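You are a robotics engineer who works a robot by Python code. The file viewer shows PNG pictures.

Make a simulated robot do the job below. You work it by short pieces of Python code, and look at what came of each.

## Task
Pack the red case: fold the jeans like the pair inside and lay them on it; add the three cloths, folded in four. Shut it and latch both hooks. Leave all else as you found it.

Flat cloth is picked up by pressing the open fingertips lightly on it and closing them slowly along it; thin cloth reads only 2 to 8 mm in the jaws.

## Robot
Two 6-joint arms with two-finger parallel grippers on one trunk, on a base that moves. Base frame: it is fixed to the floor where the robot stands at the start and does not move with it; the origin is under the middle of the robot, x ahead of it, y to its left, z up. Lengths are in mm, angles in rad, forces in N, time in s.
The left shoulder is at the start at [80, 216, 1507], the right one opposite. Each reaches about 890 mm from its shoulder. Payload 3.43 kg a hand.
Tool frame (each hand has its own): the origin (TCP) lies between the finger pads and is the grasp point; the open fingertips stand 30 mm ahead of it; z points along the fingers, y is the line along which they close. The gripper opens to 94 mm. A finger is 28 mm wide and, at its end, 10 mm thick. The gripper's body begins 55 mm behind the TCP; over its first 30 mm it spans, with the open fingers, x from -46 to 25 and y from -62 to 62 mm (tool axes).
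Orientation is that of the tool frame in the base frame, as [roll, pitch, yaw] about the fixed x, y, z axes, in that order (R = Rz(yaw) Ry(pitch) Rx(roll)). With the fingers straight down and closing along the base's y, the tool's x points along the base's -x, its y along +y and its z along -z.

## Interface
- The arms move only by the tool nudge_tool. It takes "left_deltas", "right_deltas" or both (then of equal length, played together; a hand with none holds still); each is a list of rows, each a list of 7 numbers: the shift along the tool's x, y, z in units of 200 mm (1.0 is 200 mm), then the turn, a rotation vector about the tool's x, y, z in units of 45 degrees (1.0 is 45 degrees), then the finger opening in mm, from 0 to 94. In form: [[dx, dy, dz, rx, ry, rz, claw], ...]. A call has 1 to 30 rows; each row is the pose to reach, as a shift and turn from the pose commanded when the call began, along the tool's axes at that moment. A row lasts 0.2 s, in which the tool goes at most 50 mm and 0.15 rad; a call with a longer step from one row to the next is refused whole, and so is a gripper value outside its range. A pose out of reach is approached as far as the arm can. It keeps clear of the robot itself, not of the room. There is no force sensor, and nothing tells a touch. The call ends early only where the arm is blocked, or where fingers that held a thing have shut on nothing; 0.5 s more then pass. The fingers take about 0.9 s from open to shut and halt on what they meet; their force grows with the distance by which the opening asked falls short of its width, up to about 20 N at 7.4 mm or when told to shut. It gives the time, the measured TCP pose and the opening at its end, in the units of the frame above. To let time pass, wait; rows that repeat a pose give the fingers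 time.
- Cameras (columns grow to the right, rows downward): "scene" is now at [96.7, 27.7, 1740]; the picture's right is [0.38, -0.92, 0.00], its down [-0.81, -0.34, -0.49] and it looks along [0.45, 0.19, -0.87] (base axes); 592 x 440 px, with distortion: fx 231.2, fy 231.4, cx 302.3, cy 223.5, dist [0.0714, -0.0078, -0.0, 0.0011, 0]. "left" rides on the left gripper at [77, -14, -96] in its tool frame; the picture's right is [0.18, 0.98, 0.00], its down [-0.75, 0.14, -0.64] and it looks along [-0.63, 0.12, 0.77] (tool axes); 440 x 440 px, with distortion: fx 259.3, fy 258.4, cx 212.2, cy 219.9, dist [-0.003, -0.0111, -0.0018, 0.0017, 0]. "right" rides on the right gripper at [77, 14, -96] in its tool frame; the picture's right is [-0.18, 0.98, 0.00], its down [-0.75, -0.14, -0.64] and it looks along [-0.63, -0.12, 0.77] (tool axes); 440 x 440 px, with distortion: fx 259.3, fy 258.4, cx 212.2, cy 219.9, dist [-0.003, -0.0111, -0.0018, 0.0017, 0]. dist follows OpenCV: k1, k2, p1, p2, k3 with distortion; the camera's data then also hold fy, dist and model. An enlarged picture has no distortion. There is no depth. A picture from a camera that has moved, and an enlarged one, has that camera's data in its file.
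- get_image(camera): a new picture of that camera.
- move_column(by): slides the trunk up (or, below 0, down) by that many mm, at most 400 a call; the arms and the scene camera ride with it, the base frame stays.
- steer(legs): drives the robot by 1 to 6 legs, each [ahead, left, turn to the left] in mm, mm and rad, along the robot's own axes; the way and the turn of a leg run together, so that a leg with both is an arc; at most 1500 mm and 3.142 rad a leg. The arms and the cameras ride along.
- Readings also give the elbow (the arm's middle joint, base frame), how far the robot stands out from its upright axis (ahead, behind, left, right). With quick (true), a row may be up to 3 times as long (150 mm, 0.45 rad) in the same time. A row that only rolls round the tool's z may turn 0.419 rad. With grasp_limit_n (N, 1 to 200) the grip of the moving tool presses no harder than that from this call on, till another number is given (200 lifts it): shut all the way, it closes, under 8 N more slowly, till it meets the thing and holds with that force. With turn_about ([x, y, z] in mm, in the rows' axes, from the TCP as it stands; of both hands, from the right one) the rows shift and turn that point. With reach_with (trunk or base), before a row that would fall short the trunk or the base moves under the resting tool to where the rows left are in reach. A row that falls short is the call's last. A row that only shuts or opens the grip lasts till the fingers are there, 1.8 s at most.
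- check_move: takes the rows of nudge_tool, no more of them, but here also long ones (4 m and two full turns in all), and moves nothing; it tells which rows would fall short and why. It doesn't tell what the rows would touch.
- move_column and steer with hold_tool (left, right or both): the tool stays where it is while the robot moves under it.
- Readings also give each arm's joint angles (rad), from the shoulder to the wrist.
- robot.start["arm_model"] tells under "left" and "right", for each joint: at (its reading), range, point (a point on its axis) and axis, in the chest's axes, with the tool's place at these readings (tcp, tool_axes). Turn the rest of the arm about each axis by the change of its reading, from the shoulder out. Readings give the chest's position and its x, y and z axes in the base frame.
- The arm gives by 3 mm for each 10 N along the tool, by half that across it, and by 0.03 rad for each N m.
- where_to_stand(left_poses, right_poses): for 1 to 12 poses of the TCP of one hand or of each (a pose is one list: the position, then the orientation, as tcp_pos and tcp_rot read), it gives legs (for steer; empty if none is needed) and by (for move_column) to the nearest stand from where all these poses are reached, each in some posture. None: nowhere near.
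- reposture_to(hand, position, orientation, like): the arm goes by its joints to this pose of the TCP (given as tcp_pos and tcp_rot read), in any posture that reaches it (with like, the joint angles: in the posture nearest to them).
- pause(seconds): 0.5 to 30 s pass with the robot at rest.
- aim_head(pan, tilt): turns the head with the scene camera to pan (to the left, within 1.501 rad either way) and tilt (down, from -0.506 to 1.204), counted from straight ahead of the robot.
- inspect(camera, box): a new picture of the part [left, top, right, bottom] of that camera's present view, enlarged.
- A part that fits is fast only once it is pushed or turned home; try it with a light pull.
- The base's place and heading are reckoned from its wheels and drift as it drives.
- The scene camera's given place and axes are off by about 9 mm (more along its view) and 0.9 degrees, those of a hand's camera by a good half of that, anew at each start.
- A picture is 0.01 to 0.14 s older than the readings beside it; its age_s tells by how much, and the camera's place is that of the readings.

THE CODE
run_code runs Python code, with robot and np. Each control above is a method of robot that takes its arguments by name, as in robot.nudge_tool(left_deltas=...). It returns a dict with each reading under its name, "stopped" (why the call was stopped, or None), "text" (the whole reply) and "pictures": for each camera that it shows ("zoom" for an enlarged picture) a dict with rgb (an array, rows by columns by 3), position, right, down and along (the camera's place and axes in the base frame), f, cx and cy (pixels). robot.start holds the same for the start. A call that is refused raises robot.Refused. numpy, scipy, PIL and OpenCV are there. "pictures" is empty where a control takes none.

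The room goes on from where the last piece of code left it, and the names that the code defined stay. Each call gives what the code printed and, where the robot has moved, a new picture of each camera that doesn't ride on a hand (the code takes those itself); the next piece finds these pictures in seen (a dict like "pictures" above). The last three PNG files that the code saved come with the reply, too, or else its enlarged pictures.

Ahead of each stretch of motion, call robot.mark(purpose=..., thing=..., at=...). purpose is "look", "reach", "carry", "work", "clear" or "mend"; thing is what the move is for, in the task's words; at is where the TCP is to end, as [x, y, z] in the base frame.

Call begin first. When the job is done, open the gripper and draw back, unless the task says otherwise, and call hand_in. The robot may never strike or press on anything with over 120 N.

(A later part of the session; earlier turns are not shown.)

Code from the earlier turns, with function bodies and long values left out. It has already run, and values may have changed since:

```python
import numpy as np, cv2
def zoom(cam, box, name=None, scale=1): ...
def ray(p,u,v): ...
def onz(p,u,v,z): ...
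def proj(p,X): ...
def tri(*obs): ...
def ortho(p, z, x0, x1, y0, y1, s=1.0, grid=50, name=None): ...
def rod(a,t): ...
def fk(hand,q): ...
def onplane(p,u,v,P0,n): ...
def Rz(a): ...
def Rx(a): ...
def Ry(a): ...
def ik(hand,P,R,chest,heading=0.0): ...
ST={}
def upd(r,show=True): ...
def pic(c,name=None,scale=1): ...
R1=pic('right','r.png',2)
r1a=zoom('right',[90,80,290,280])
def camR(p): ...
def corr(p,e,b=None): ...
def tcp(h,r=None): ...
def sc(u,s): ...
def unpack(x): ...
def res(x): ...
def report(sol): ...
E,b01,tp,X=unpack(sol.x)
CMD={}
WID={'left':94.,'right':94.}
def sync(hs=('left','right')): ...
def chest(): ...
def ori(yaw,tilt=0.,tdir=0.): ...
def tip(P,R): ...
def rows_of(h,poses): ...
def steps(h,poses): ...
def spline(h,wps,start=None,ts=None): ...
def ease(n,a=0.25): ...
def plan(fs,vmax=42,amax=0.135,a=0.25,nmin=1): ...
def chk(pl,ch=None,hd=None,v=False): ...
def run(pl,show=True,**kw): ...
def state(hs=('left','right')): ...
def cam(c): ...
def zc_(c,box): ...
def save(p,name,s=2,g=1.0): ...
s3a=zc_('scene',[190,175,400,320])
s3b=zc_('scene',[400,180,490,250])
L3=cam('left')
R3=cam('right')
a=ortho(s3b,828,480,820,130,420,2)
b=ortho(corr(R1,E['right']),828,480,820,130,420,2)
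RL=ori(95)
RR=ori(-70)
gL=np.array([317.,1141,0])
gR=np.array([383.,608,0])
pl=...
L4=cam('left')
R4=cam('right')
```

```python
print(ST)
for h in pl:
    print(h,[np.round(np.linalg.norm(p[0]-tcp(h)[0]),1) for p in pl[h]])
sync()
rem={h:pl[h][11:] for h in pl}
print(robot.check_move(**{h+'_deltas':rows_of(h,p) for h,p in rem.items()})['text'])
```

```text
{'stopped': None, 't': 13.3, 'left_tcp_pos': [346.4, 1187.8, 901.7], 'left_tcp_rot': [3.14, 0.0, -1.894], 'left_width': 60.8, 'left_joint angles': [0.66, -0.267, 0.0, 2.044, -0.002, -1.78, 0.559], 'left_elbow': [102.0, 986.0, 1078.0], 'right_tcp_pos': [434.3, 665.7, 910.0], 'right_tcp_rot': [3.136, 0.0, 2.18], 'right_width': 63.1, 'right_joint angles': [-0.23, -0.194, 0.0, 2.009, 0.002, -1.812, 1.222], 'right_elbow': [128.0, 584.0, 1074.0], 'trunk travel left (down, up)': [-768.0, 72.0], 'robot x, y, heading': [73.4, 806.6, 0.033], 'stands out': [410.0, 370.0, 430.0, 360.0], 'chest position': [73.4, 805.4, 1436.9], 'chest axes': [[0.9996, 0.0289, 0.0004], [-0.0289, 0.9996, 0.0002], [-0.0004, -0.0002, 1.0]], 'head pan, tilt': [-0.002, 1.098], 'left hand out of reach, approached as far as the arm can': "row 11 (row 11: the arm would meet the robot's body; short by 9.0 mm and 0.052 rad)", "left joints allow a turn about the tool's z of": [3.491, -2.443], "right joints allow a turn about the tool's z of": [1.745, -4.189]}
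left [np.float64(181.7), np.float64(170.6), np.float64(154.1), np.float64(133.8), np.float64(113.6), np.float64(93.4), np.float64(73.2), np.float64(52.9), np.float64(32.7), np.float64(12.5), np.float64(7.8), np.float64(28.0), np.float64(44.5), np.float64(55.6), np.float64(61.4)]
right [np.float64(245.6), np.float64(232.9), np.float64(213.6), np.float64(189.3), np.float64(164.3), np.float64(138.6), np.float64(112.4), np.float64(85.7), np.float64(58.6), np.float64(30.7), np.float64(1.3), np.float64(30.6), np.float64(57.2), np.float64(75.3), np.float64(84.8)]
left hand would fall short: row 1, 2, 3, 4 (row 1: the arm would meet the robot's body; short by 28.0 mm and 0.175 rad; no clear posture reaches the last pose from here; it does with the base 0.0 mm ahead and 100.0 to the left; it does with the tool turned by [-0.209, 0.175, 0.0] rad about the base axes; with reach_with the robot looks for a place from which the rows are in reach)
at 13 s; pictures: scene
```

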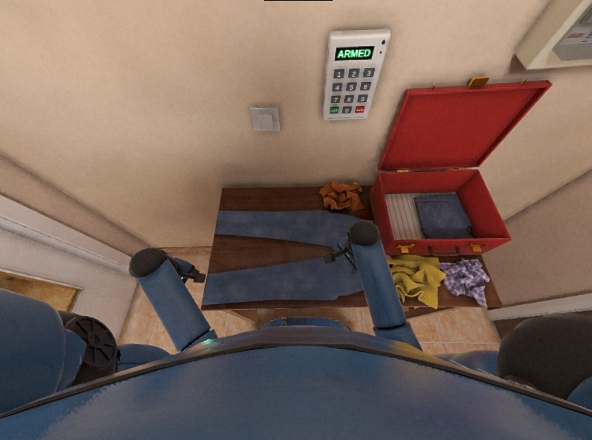

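```python
def cm(pl,shift=(0,0,0)):
    """check_move on (up to 30 of) the poses, as if the robot were shifted by `shift`"""
    n=len(next(iter(pl.values()))); idx=np.unique(np.linspace(0,n-1,min(n,30)).round().astype(int))
    a={h+'_deltas':rows_of(h,[(p[i][0]-np.array(shift),p[i][1],p[i][2]) for i in idx]) for h,p in pl.items()}
    t=robot.check_move(**a)['text']; print('check:',t[:700]); return 'fall short' not in t
def run(pl,show=True,check=True,**kw):
    global LAST
    if check:
        n=len(next(iter(pl.values()))); idx=np.unique(np.linspace(0,n-1,min(n,30)).round().astype(int))
        t=robot.check_move(**{h+'_deltas':rows_of(h,[p[i] for i in idx]) for h,p in pl.items()})['text']
        if 'would fall short' in t: raise RuntimeError(t)
    n=len(next(iter(pl.values()))); k=int(np.ceil(n/30)); per=int(np.ceil(n/k))
    for i in range(0,n,per):
        args={h+'_deltas':rows_of(h,p[i:i+per]) for h,p in pl.items()}
        r=LAST=robot.nudge_tool(**args,**kw); upd(r,False)
        odd={k:v for k,v in r.items() if k not in robot.start and 'joints allow' not in k}
        if odd: print('NOTE',odd)
        if r['stopped'] or any('out of reach' in k for k in odd):
            print('STOPPED',r['stopped']); state(list(pl)); sync(list(pl))
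            for h in pl: WID[h]=pl[h][min(i+per,n)-1][2]
            raise RuntimeError('stopped')
        for h,p in pl.items():
            P,R,w=p[min(i+per,n)-1]; CMD[h]=(np.array(P,float),R); WID[h]=w
    if show: state(list(pl))
    return r
WID['left']=61; WID['right']=63
def W(x,y,z,yaw,w,tilt=0,tdir=0):
    R=ori(yaw,tilt,tdir); return (tip([x,y,z],R),R,w)
test={'left':[W(317,1141,845,95,52),W(317,1141,798,95,52),W(330,1143,860,95,0),W(400,1148,930,94,0,5),W(480,1152,955,93,0,12),W(580,1156,920,92,0,5),W(660,1160,850,90,0),W(675,1160,815,90,0),W(700,1160,815,90,0),W(680,1160,880,90,0)],
      'right':[W(383,608,845,-70,52),W(383,608,798,-70,52),W(395,610,860,-73,0),W(440,612,915,-80,0,5),W(510,614,935,-87,0,12),W(590,616,910,-95,0,5),W(650,618,850,-100,0),W(665,618,815,-103,0),W(690,618,815,-103,0),W(670,618,880,-103,0)]}
for sh in [(-5,60,0),(-15,65,0),(-5,60,-20)]:
    cm(test,sh); chk(test,chest()[0]+sh,v=True)
```

```text
check: left hand would fall short: row 1, 2, 3, 4 (row 1: the arm would meet the robot's body; short by 113.0 mm and 0.419 rad; another posture of the arm reaches the last pose; with reach_with the robot looks for a place from which the rows are in reach)
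left n 10 min margin 0.13 at 3 max dq 0.72 min elbow z 1073 q end [0.11, 0.57, 0.0, 1.01, 0.0, -1.57, 1.43]
[0.38, 0.52, 0.32, 0.13, 0.17, 0.2, 0.49, 0.68, 0.25, 0.43]
right n 10 min margin 0.17 at 3 max dq 0.52 min elbow z 1073 q end [0.1, 0.47, 0.0, 1.17, -0.0, -1.64, 1.73]
[0.33, 0.48, 0.28, 0.17, 0.24, 0.23, 0.43, 0.59, 0.67, 0.37]
check: left hand would fall short: row 1, 2, 3, 4, 9 (row 1: the arm would meet the robot's body; short by 116.0 mm and 0.419 rad; another posture of the arm reaches the last pose; with reach_with the robot looks for a place from which the rows are in reach)
left n 10 min margin -9 at 8 max dq 0.7 min elbow z 1073 q end [0.1, 0.6, 0.0, 0.94, 0.0, -1.55, 1.44]
[0.37, 0.51, 0.31, 0.13, 0.17, 0.21, 0.51, 0.58, -9, 0.46]
right n 10 min margin 0.17 at 3 max dq 0.54 min elbow z 1073 q end [0.1, 0.51, 0.0, 1.11, -0.0, -1.61, 1.72]
[0.32, 0.47, 0.27, 0.17, 0.24, 0.24, 0.45, 0.62, 0.59, 0.39]
check: left hand would fall short: row 1, 2, 3, 4 (row 1: the arm would meet the robot's body; short by 110.0 mm and 0.419 rad; another posture of the arm reaches the last pose; with reach_with the robot looks for a place from which the rows are in reach)
left n 10 min margin 0.06 at 3 max dq 0.64 min elbow z 1053 q end [0.11, 0.56, 0.0, 1.08, 0.0, -1.64, 1.43]
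[0.32, 0.46, 0.25, 0.06, 0.1, 0.15, 0.42, 0.59, 0.55, 0.37]
right n 10 min margin 0.11 at 3 max dq 0.5 min elbow z 1053 q end [0.1, 0.47, 0.0, 1.23, -0.0, -1.7, 1.73]
[0.27, 0.41, 0.21, 0.11, 0.17, 0.17, 0.36, 0.51, 0.58, 0.31]
at 13 s; pictures: scene
```

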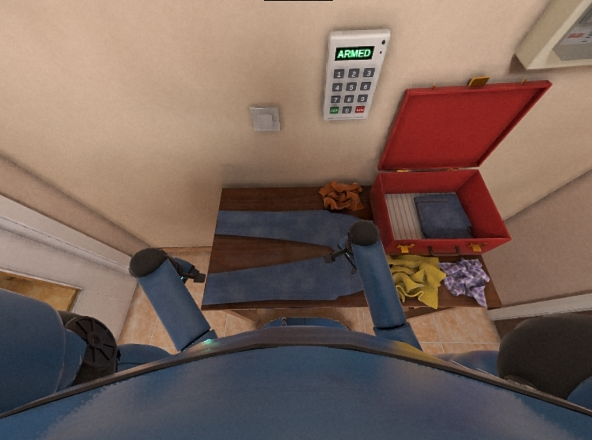

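```python
def probe(h,poses,shift=(0,0,0)):
    c,hd=chest(); s=1 if h=='left' else -1
    lead=(c+Rz(hd)@[400,s*250,0]+[0,0,poses[0][0][2]-c[2]-shift[2]],poses[0][1],50)
    ps=[lead]+[(p[0]-np.array(shift),p[1],p[2]) for p in poses]
    return robot.check_move(**{h+'_deltas':rows_of(h,ps)})['text']
for sh in [(-5,60,0),(-15,65,0),(-5,80,0),(-25,60,0)]:
    for h in test: print(sh,h,probe(h,test[h],sh)[:150])
```

```text
(-5, 60, 0) left every row is in reach
(-5, 60, 0) right every row is in reach
(-15, 65, 0) left left hand would fall short: row 10 (row 10: the arm is stretched; short by 7.0 mm and 0.0 rad; another posture of the arm reaches the last pose; with 
(-15, 65, 0) right every row is in reach
(-5, 80, 0) left every row is in reach
(-5, 80, 0) right every row is in reach
(-25, 60, 0) left left hand would fall short: row 10 (row 10: the arm is stretched; short by 18.0 mm and 0.0 rad; another posture of the arm reaches the last pose; with
(-25, 60, 0) right every row is in reach
at 13 s; pictures: scene
```

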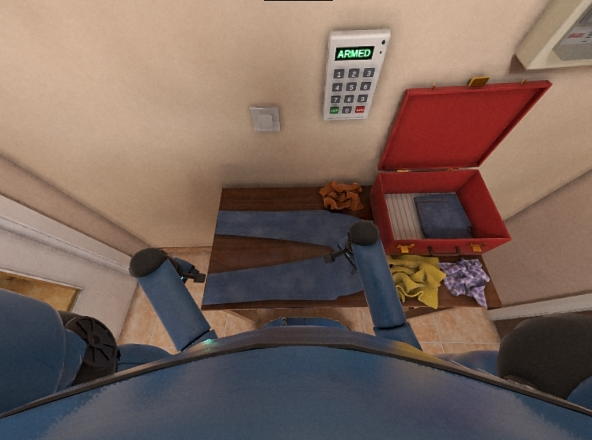

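```python
robot.mark(purpose='reach',thing='jeans: near hem and hip',at=[317,1141,875])
upd(robot.steer(legs=[[-3,65,0.0]],hold_tool='both')); sync()
pl=plan({'left':spline('left',[W(317,1141,835,95,52)]),'right':spline('right',[W(383,608,835,-70,52)])})
run(pl)
L5=cam('left'); R5=cam('right')
save(np.hstack([L5['rgb'],R5['rgb']]),'z2.png',1.6)
```

```text
t 14.0 stopped: None
  left [347.2, 1187.9, 901.6] [3.138, 0.0, -1.894] w 60.8 q [0.658, -0.267, 0.0, 2.046, -0.002, -1.78, 0.56]
  right [435.1, 664.8, 909.3] [3.14, 0.0, 2.182] w 63.1 q [-0.229, -0.194, 0.0, 2.007, 0.0, -1.812, 1.216]
  base [73.5, 806.6, 0.033] chest [74.4, 805.9, 1436.9]
Traceback (most recent call last):
  File "code22", line 5, in <module>
    run(pl)
    ~~~^^^^
  File "code20", line 12, in run
    if 'would fall short' in t: raise RuntimeError(t)
                                ^^^^^^^^^^^^^^^^^^^^^
RuntimeError: left hand would fall short: row 1, 2, 3, 4 (row 1: the arm would meet the robot's body; short by 13.0 mm and 0.087 rad; no clear posture reaches the last pose from here; it does with the base 0.0 mm ahead and 100.0 to the left; it does with the tool turned by [-0.192, 0.175, 0.0] rad about the base axes; with reach_with the robot looks for a place from which the rows are in reach)
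at 14 s; pictures: scene
```

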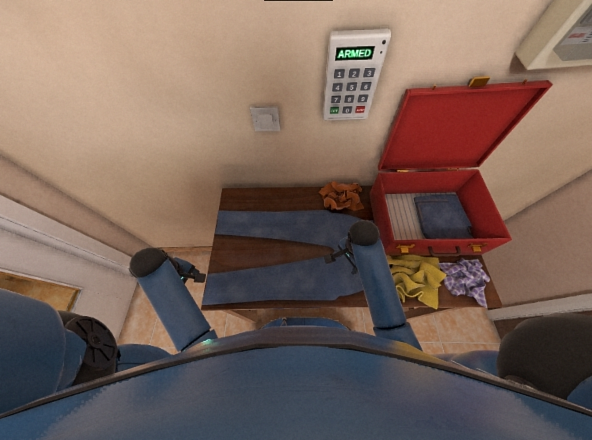

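```python
def drive(legs,**kw):
    global LAST
    r=LAST=upd(robot.steer(legs=legs,**kw)); sync()
    odd={k:v for k,v in r.items() if k not in robot.start and 'joints allow' not in k}
    if odd: print('NOTE',odd)
    return r
drive([[-3,65,0.0]])
pl=plan({'left':spline('left',[W(385,1175,855,80,55),W(345,1143,842,92,52),W(317,1141,835,95,52)]),'right':spline('right',[W(420,640,855,-66,55),W(383,608,835,-70,52)])})
run(pl)
L5=cam('left'); R5=cam('right')
save(np.hstack([L5['rgb'],R5['rgb']]),'z2.png',1.6)
```

```text
t 15.7 stopped: None
  left [342.3, 1254.1, 900.9] [3.14, -0.002, -1.894] w 60.8 q [0.66, -0.267, 0.0, 2.046, -0.002, -1.78, 0.56]
  right [429.8, 731.0, 909.7] [-3.142, 0.002, 2.182] w 63.1 q [-0.229, -0.194, 0.0, 2.007, 0.0, -1.812, 1.216]
  base [71.6, 867.1, 0.031] chest [69.0, 873.3, 1436.9]
left tcp [ 316.6 1139.4  866.2] err [-0.4 -1.6  1.2] rot err 0.005 w 52.1 t 17.9
right tcp [382.3 606.6 864.4] err [-0.7 -1.4 -0.6] rot err 0.002 w 52.8 t 17.9
at 18 s; pictures: scene, z2.png
```

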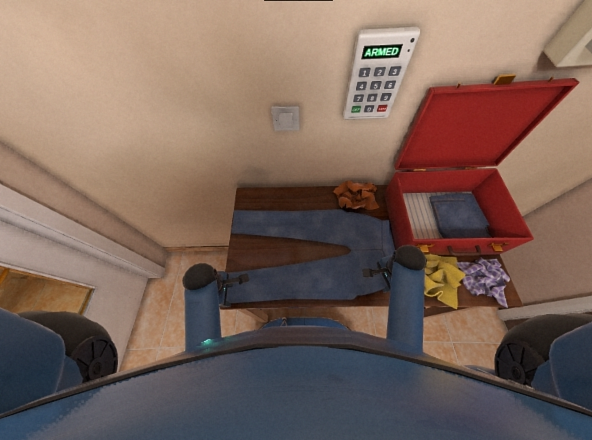

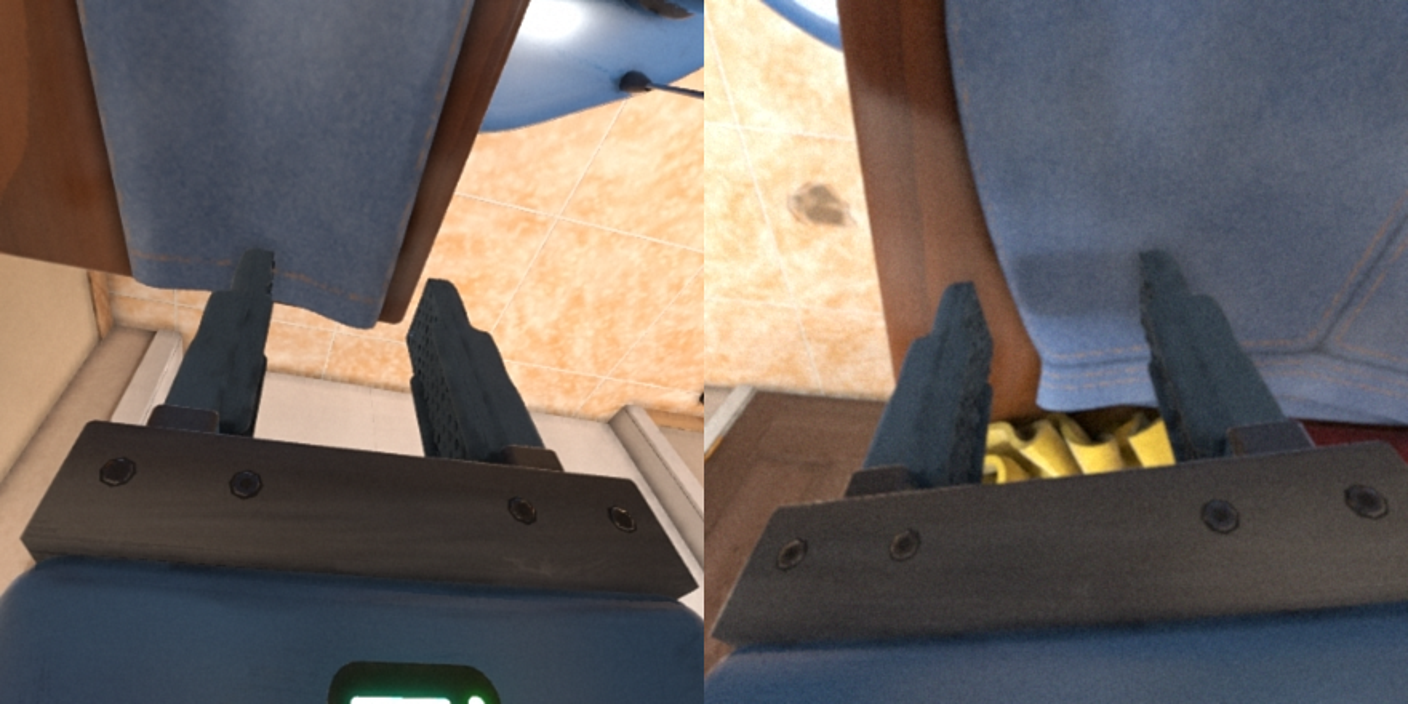

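```python
f=lambda u:sc(u,1.6)
print('table corner',tri((L4,f(483),f(163)),(L5,f(400),f(323))))
print('hem outer',tri((L4,f(455),f(168)),(L5,f(375),f(328))))
print('hem inner',tri((L4,f(222),f(210)),(L5,f(134),f(277))))
print('junction',tri((R4,f(1113-704),f(378)),(R5,f(1322-704),f(350))))
def fingers(im,P,R,w,x1,y1,s,col=(255,0,0)):
    for sg in(1,-1):
        pts=[P+R@[a,sg*(w/2+b),30] for a,b in[(14,0),(14,10),(-14,10),(-14,0)]]
        cv2.polylines(im,[np.array([[(y1-p[1])*s,(x1-p[0])*s] for p in pts]).round().astype(np.int32)],True,col,1)
    return im
a=ortho(L5,803,250,430,1050,1230,3.5,grid=20); fingers(a,*tcp('left'),52,430,1230,3.5)
b=ortho(R5,803,300,480,510,690,3.5,grid=20); fingers(b,*tcp('right'),52,480,690,3.5)
save(np.hstack([a,b]),'o1.png',1)
```

```text
table corner (array([ 278. , 1171.5,  792.2]), [0.2, 0.2])
hem outer (array([ 294.4, 1166.9,  808.1]), [0.5, 0.5])
hem inner (array([ 403.3, 1173.3,  800.7]), [0.1, 0.1])
junction (array([518.4, 576.5, 796.9]), [0.6, 0.6])
at 18 s; pictures: o1.png
```

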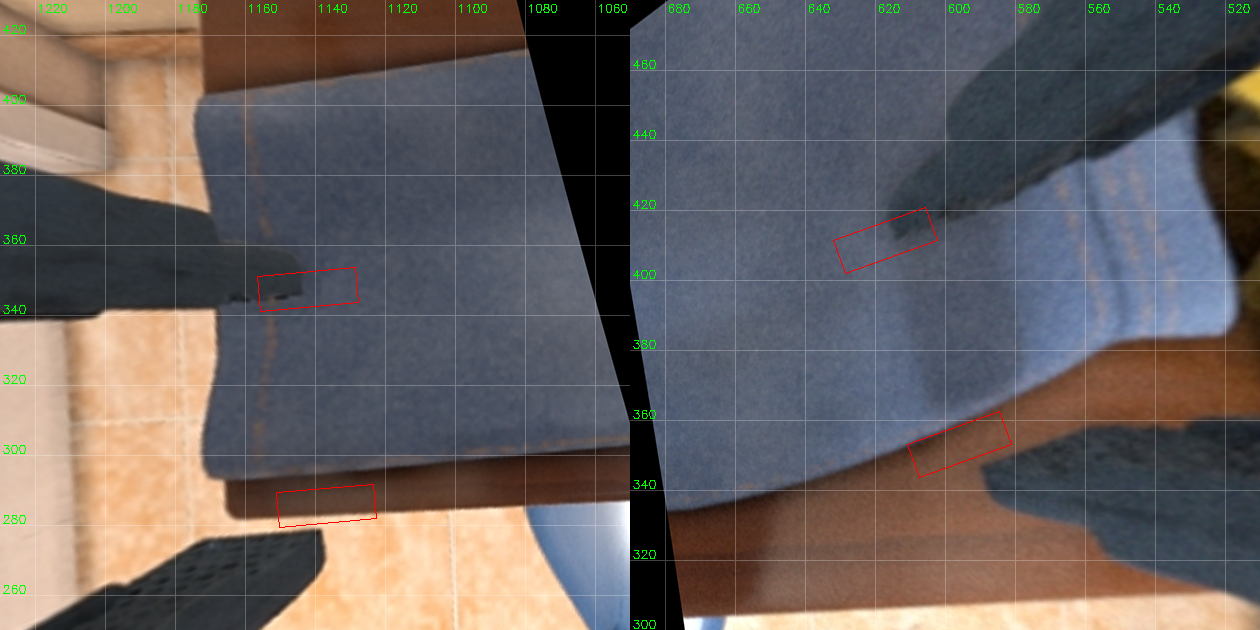

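```python
robot.mark(purpose='reach',thing='jeans: near hem and hip',at=[316,1141,825])
pl=plan({'left':spline('left',[W(316,1141,795,95,52)]),'right':spline('right',[W(380,604,795,-69,52)])},vmax=14)
run(pl)
def both(name='z2.png',s=1.6):
    global Lp,Rp
    Lp=cam('left'); Rp=cam('right'); save(np.hstack([Lp['rgb'],Rp['rgb']]),name,s)
both()
```

```text
left tcp [ 315.6 1139.7  831.9] err [-0.4 -1.3  6.9] rot err 0.017 w 52.1 t 19.1
right tcp [379.8 603.  831.9] err [-0.2 -1.   6.9] rot err 0.02 w 53.2 t 19.1
at 19 s; pictures: scene, z2.png
```

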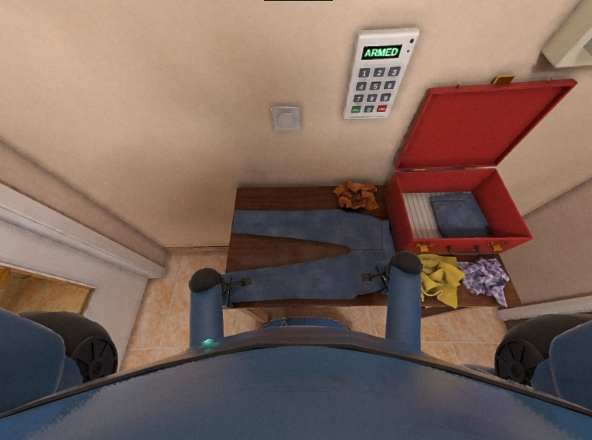

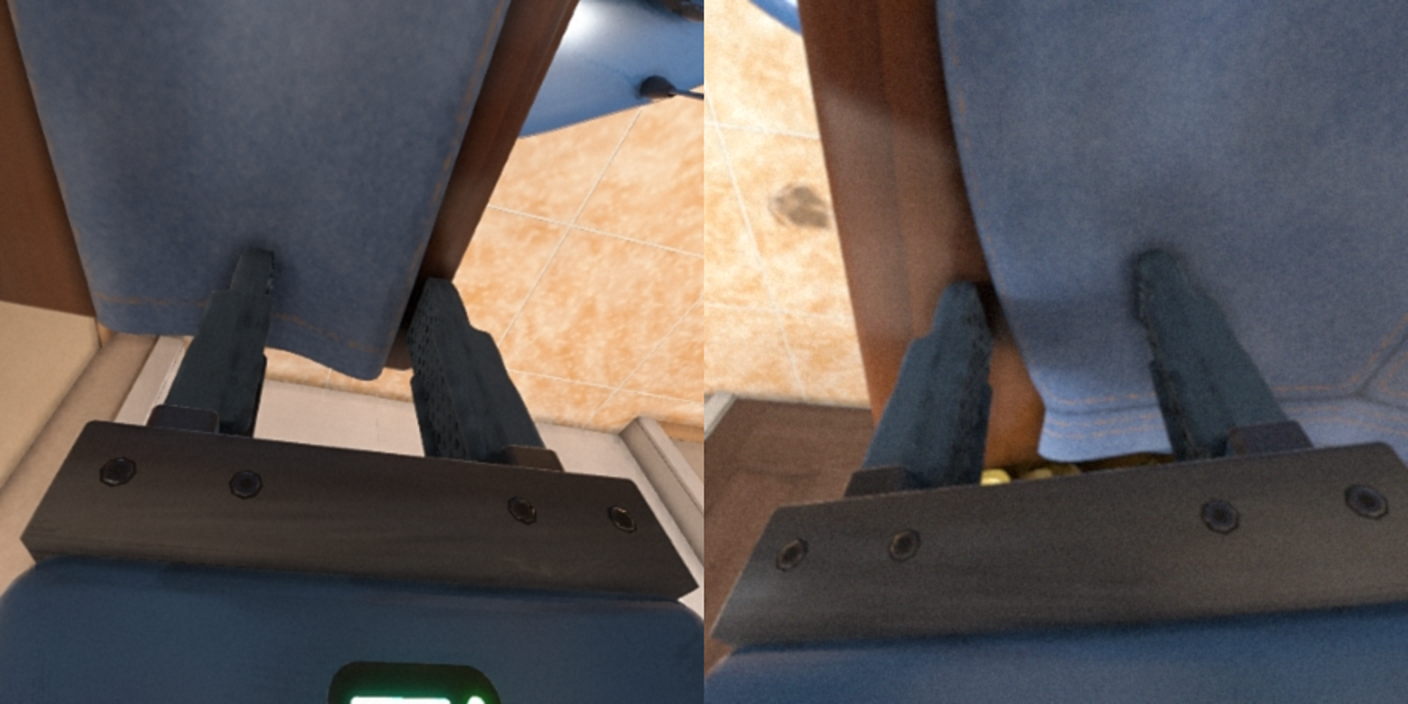

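```python
def pinch_rows(h,toward,k=1.0,dz=0.,n=8,wend=14,tail=2):
    """close slowly; TCP shifts along the closing axis toward `toward` so that (k=1) that side's finger stands still"""
    P,R=CMD[h]; w0=WID[h]; y=R[:,1]*np.sign(R[:,1]@np.array(toward,float)); y=np.array([y[0],y[1],0]); out=[]
    for i in range(1,n+1):
        w=w0+(wend-w0)*i/n; out.append((P+y*k*(w0-w)/2+[0,0,dz*min(1,i/2)],R,w))
    out.append((P+y*k*(w0-8)/2+[0,0,dz],R,0.))
    for i in range(tail-1): out.append(out[-1])
    return out
robot.mark(purpose='work',thing='jeans: pinch the near edge',at=[334,1142,829])
pl={h:pinch_rows(h,[1,0,0],0.8,3.5) for h in('left','right')}
run(pl); both()
```

```text
left tcp [ 332.  1140.6  832.6] err [-1.5 -1.9  4.1] rot err 0.008 w 8.4 t 21.2
right tcp [394.8 608.7 832.6] err [-1.6 -1.6  4.1] rot err 0.005 w 6.5 t 21.2
at 21 s; pictures: scene, z2.png
```

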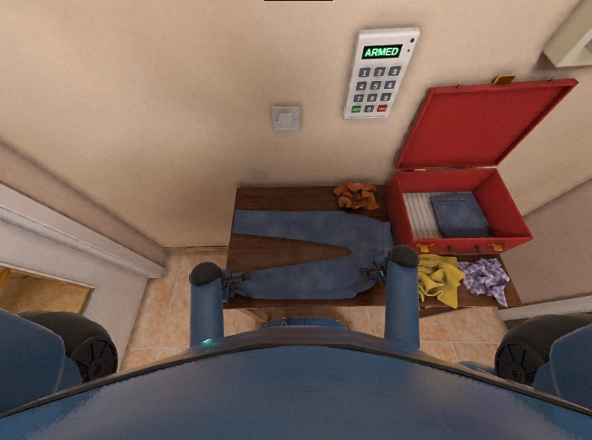

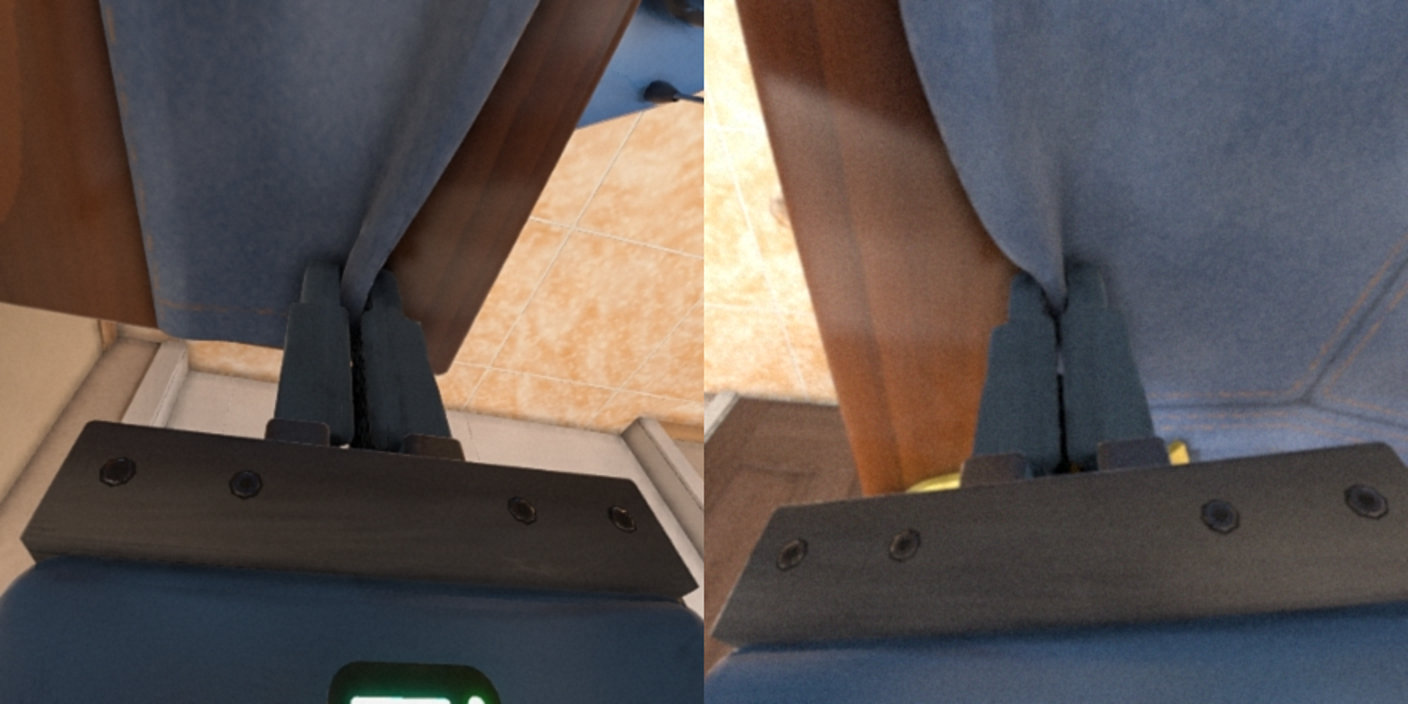

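```python
def arc(h,A,B,H,th0,th1,yawA,yawB,tilt=10,z0=802,zB=812,w=0):
    """fingertip centre along a half ellipse from A to B (xy), height H; angles in deg"""
    A=np.array(A,float); B=np.array(B,float)
    def f(s):
        th=np.radians(th0+(th1-th0)*s); u=(1-np.cos(th))/2
        xy=A+(B-A)*u; z=z0+(zB-z0)*u+H*np.sin(th)
        return W(xy[0],xy[1],z,yawA+(yawB-yawA)*u,w,tilt*np.sin(th),0)
    return f
aL=dict(h='left',A=CMD['left'][0][:2],B=[632,1160],H=122,yawA=95,yawB=91)
aR=dict(h='right',A=CMD['right'][0][:2],B=[626,624],H=100,yawA=-69,yawB=-102)
pl=plan({'left':arc(**aL,th0=0,th1=105),'right':arc(**aR,th0=0,th1=105)},vmax=26)
chk(pl)
robot.mark(purpose='work',thing='jeans: fold leg on leg',at=[632,1160,842])
run(pl); both()
sz=zc_('scene',[210,170,450,330]); save(sz,'z1.png',2)
```

```text
left n 13 min margin 0.21 at 10 max dq 0.07 min elbow z 1073 q end [0.16, 0.01, 0.0, 1.94, 0.03, -1.78, 1.43]
right n 13 min margin 0.29 at 8 max dq 0.06 min elbow z 1073 q end [0.14, 0.0, 0.0, 1.88, 0.02, -1.71, 1.46]
left tcp [ 516.  1151.4  956.1] err [-0.4 -2.1  0.4] rot err 0.004 w 8.0 t 24.3
right tcp [535.8 616.9 934.6] err [-0.1 -2.   0.1] rot err 0.006 w 5.3 t 24.3
at 25 s; pictures: scene, z2.png, z1.png
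```

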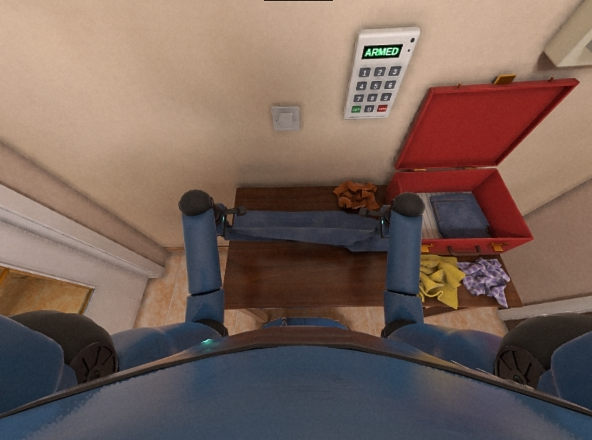

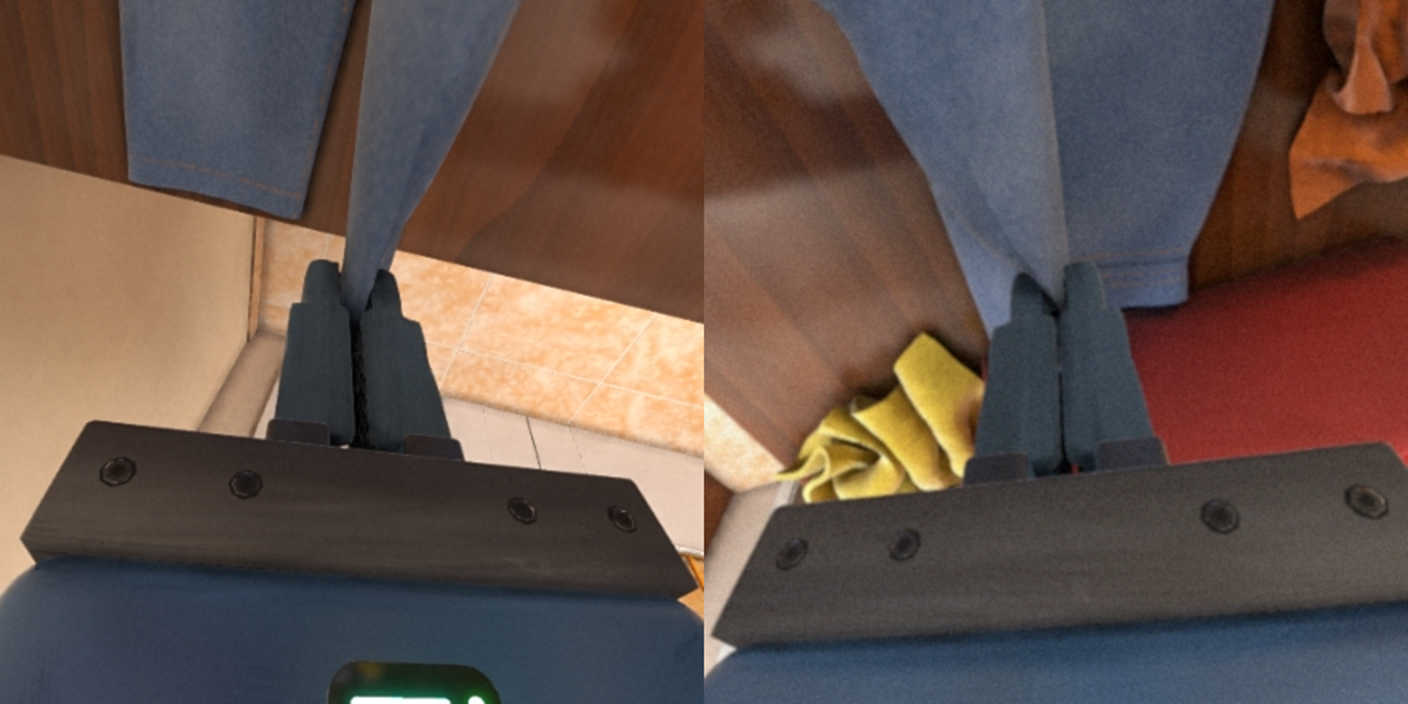

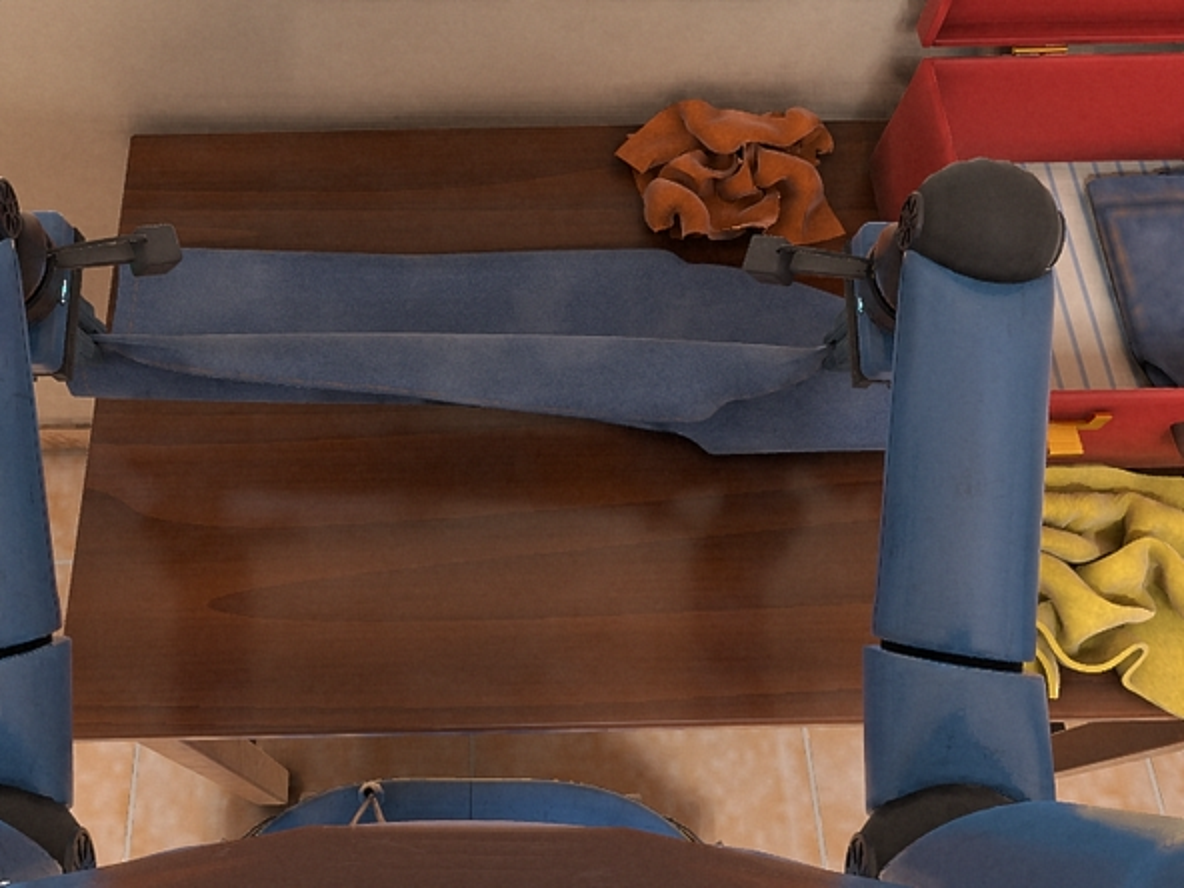

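```python
aL['B']=[636,1160]; aR['B']=[628,624]
pl=plan({'left':arc(**aL,th0=105,th1=176),'right':arc(**aR,th0=105,th1=176)},vmax=26)
run(pl); both()
sz=zc_('scene',[210,170,450,330]); ortho(sz,806,400,830,450,1250,1.4,name='o1.png');
```

```text
left tcp [ 634.7 1158.5  851.8] err [-0.6 -1.5  1.3] rot err 0.003 w 8.0 t 27.4
right tcp [627.3 622.2 849.3] err [-0.1 -1.8  0.3] rot err 0.008 w 5.3 t 27.4
at 27 s; pictures: scene, z2.png, o1.png
```

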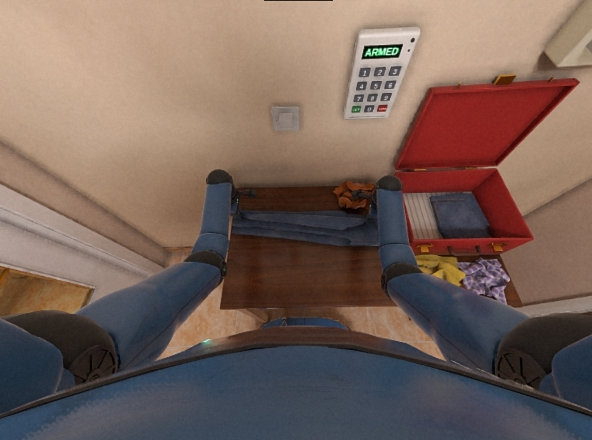

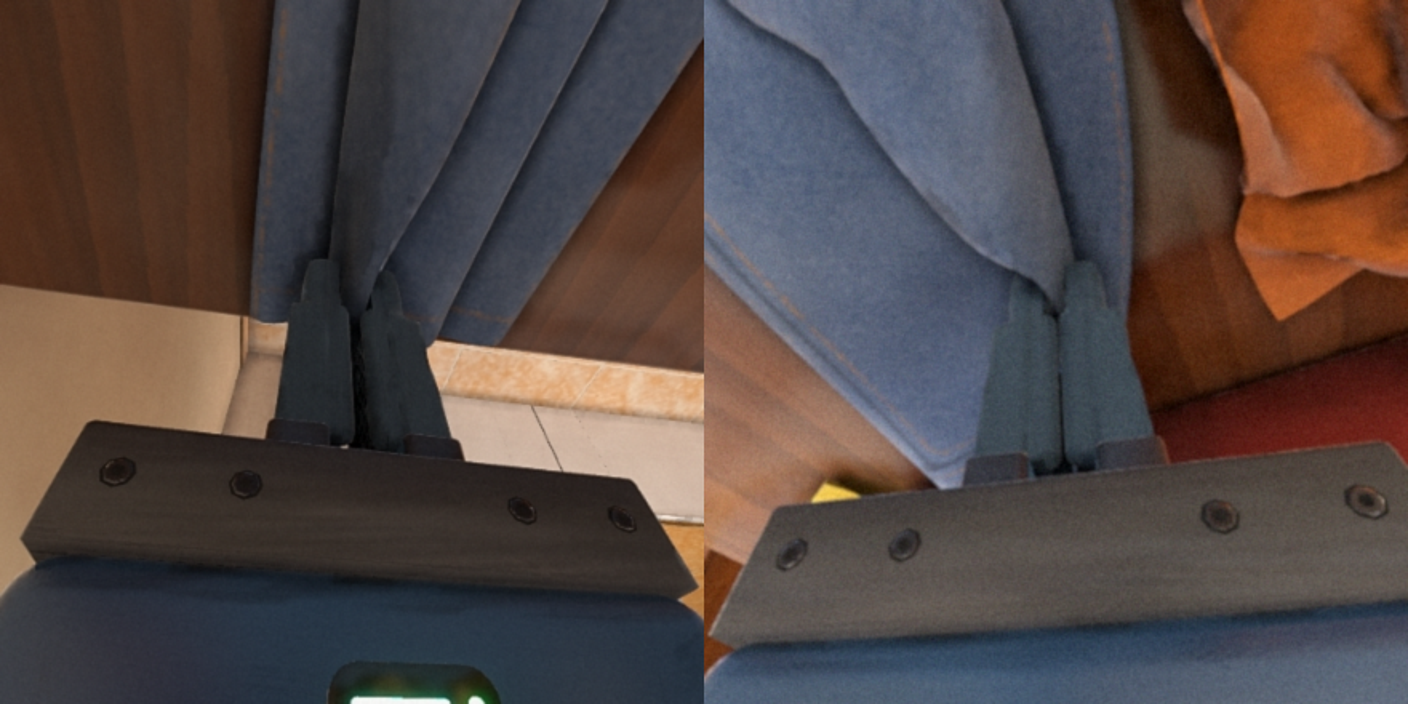

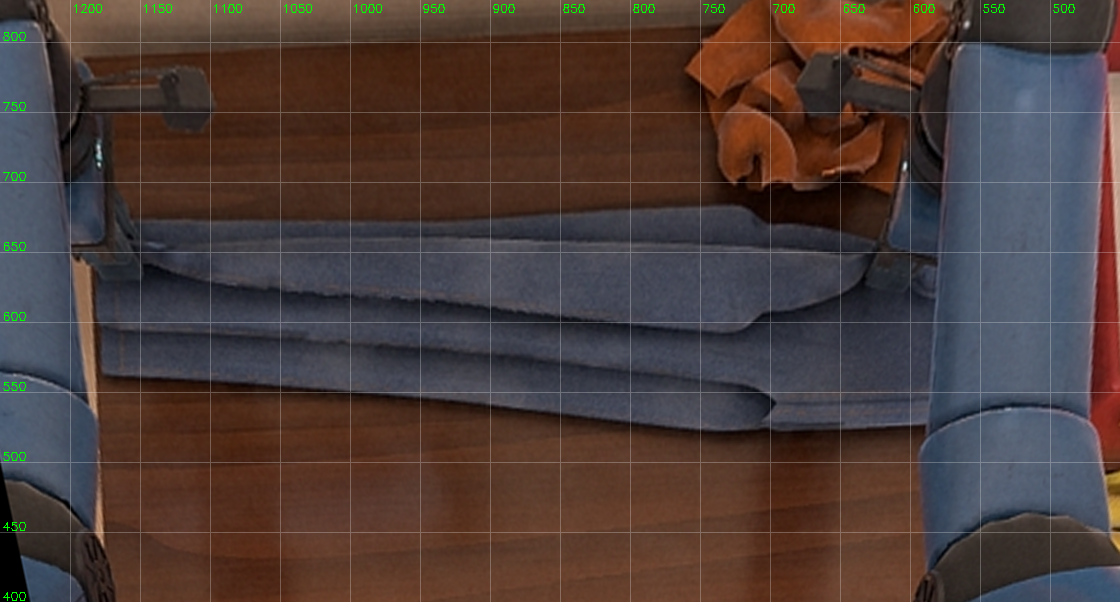

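```python
robot.mark(purpose='work',thing='jeans: line up leg on leg',at=[604,1158,848])
pl=plan({'left':spline('left',[W(605,1158,858,91,0),W(568,1156,868,92,0),W(588,1157,842,91,0),W(604,1158,820,91,0)]),
         'right':spline('right',[W(598,623,850,-100,0),W(566,621,866,-97,0),W(586,622,842,-100,0),W(600,623,820,-101,0)])},vmax=24)
run(pl); both()
sz=zc_('scene',[210,170,450,330]); ortho(sz,806,400,830,450,1250,1.4,name='o1.png');
```

```text
left tcp [ 603.7 1155.5  850.8] err [-0.3 -2.5  0.8] rot err 0.005 w 8.0 t 29.7
right tcp [599.7 621.1 850. ] err [-0.3 -1.9  0. ] rot err 0.007 w 5.3 t 29.7
at 30 s; pictures: scene, z2.png, o1.png
```

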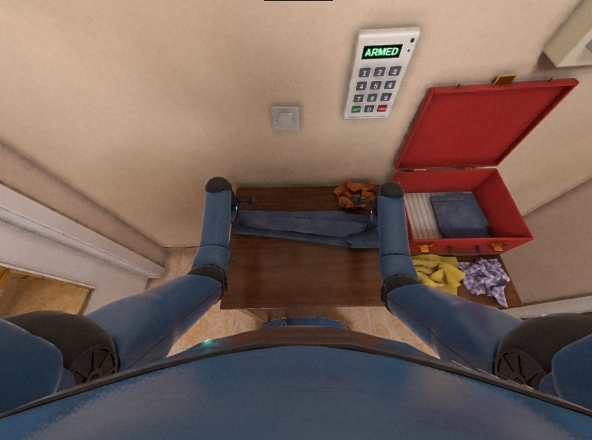

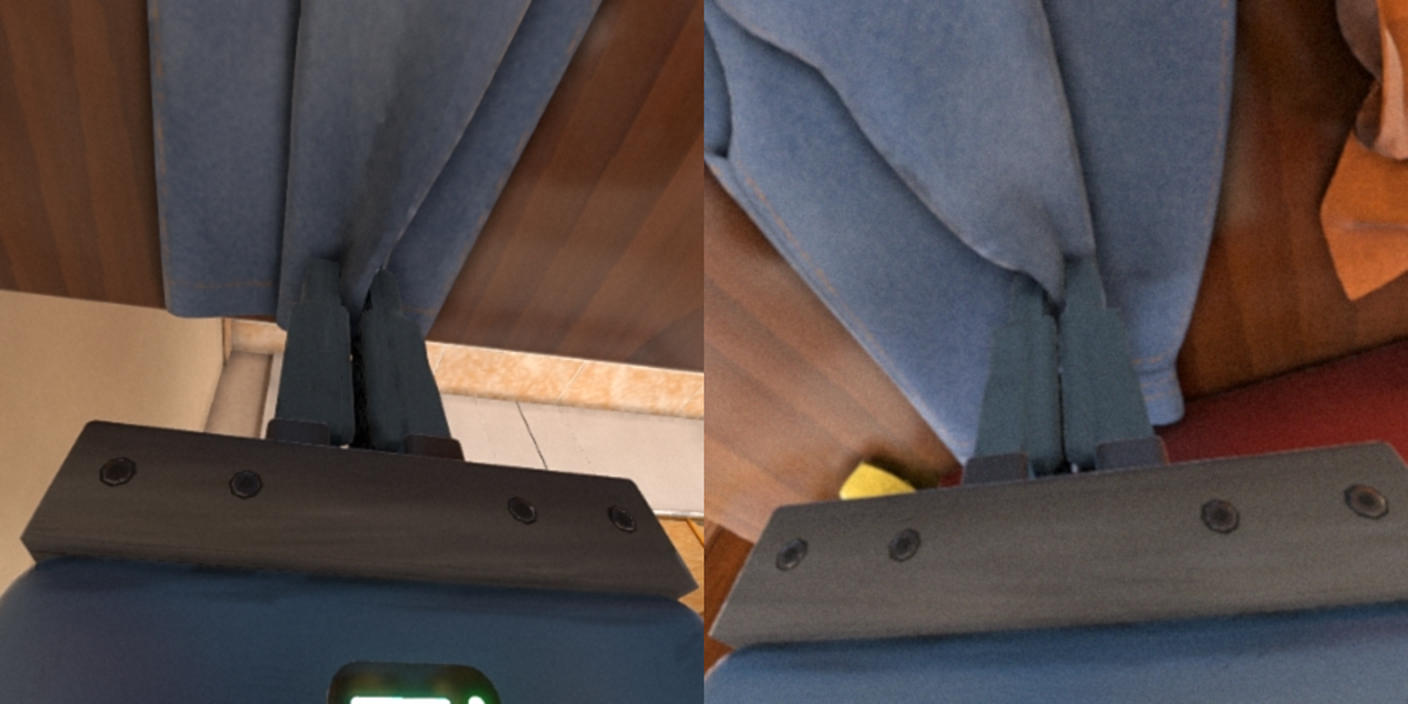

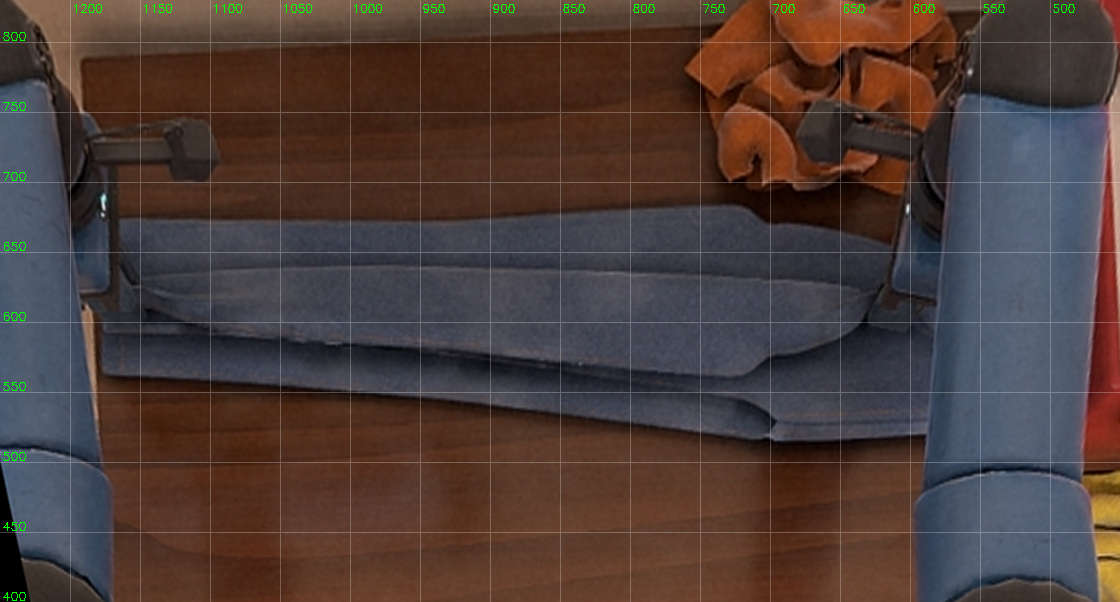

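```python
robot.mark(purpose='mend',thing='jeans: line up leg on leg',at=[560,1156,915])
pl=plan({'left':spline('left',[W(590,1158,880,91,0),W(558,1156,912,92,0),W(560,1156,886,92,0)]),
         'right':spline('right',[W(570,622,880,-97,0),W(528,619,906,-90,0),W(540,619,895,-92,0)])},vmax=24)
run(pl); both()
sz=zc_('scene',[210,170,450,330]); ortho(sz,806,400,830,450,1250,1.4,name='o1.png');
```

```text
left tcp [ 559.9 1153.7  916.1] err [-0.1 -2.3  0.1] rot err 0.003 w 8.0 t 31.8
right tcp [540.5 617.5 925.2] err [ 0.5 -1.5  0.2] rot err 0.003 w 5.3 t 31.8
at 32 s; pictures: scene, z2.png, o1.png
```

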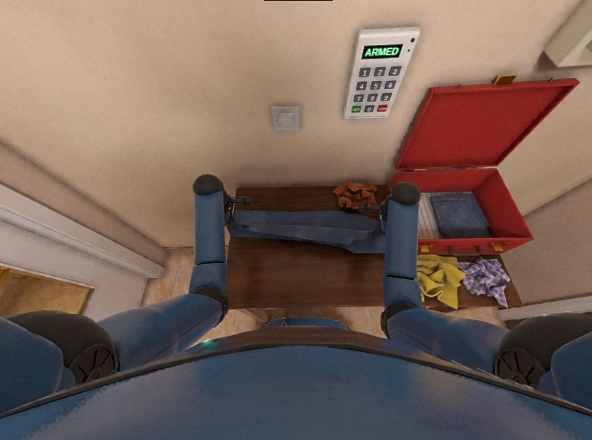

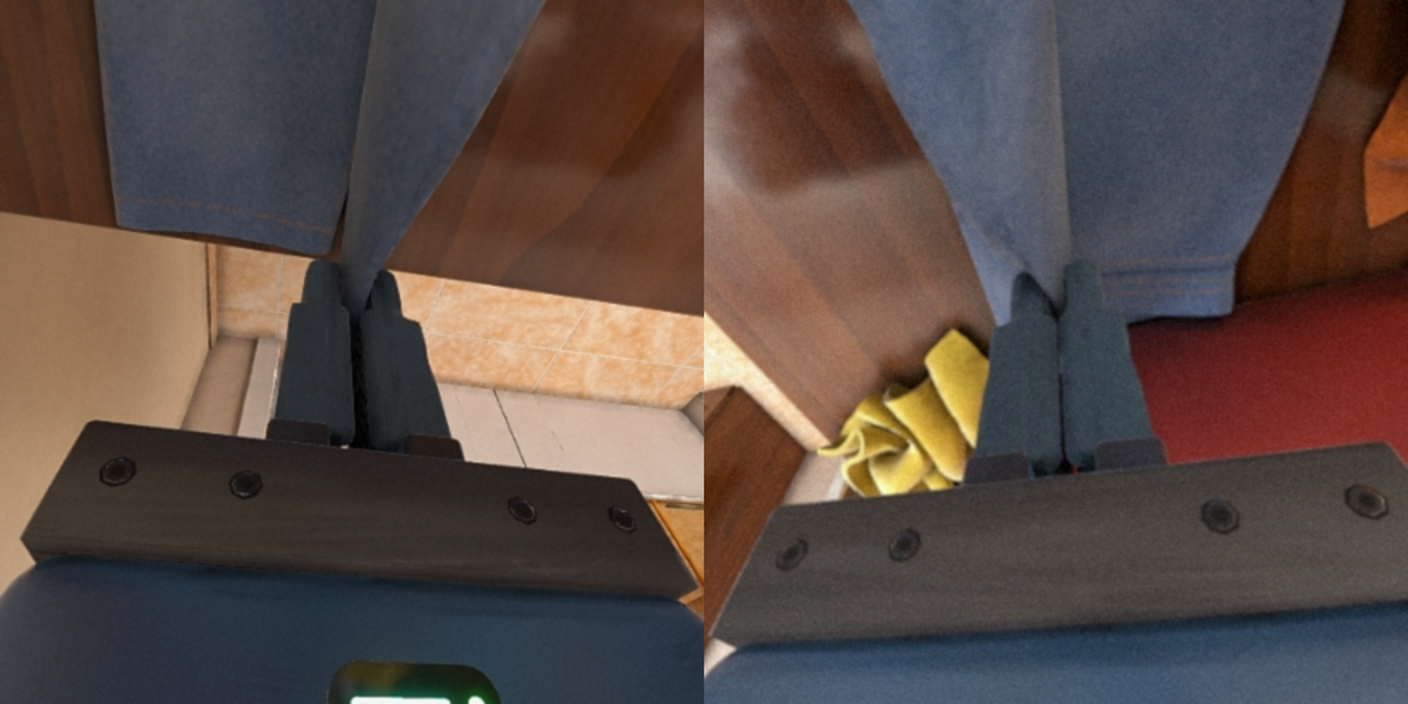

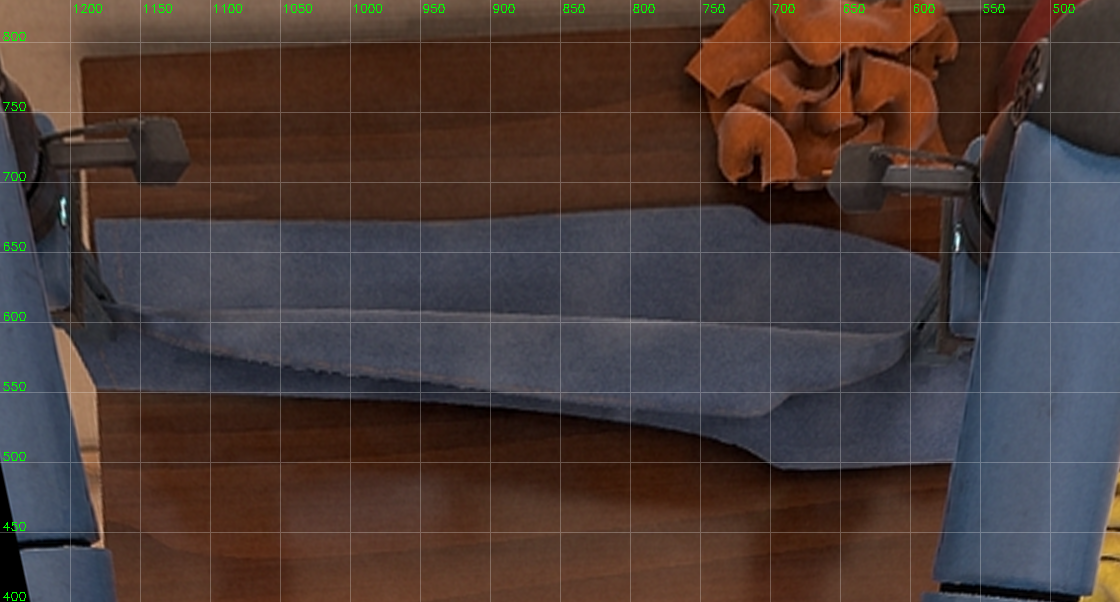

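```python
robot.mark(purpose='work',thing='jeans: lay leg on leg',at=[638,1158,850])
pl=plan({'left':spline('left',[W(590,1157,872,91,0),W(620,1158,848,91,0),W(640,1158,820,91,0)]),
         'right':spline('right',[W(570,621,880,-96,0),W(598,622,852,-100,0),W(615,623,820,-101,0)])},vmax=22)
for h in pl:
    P,R,_=pl[h][-1]; pl[h]+=[(P,R,20),(P,R,32),(P,R,40)]
run(pl); both()
sz=zc_('scene',[210,170,450,330]); ortho(sz,806,400,830,450,1250,1.4,name='o1.png');
```

```text
left tcp [ 640.6 1156.3  850.6] err [ 0.6 -1.7  0.6] rot err 0.004 w 40.3 t 40.5
right tcp [614.6 620.8 850.2] err [-0.4 -2.2  0.2] rot err 0.003 w 40.7 t 40.5
at 41 s; pictures: scene, z2.png, o1.png
```

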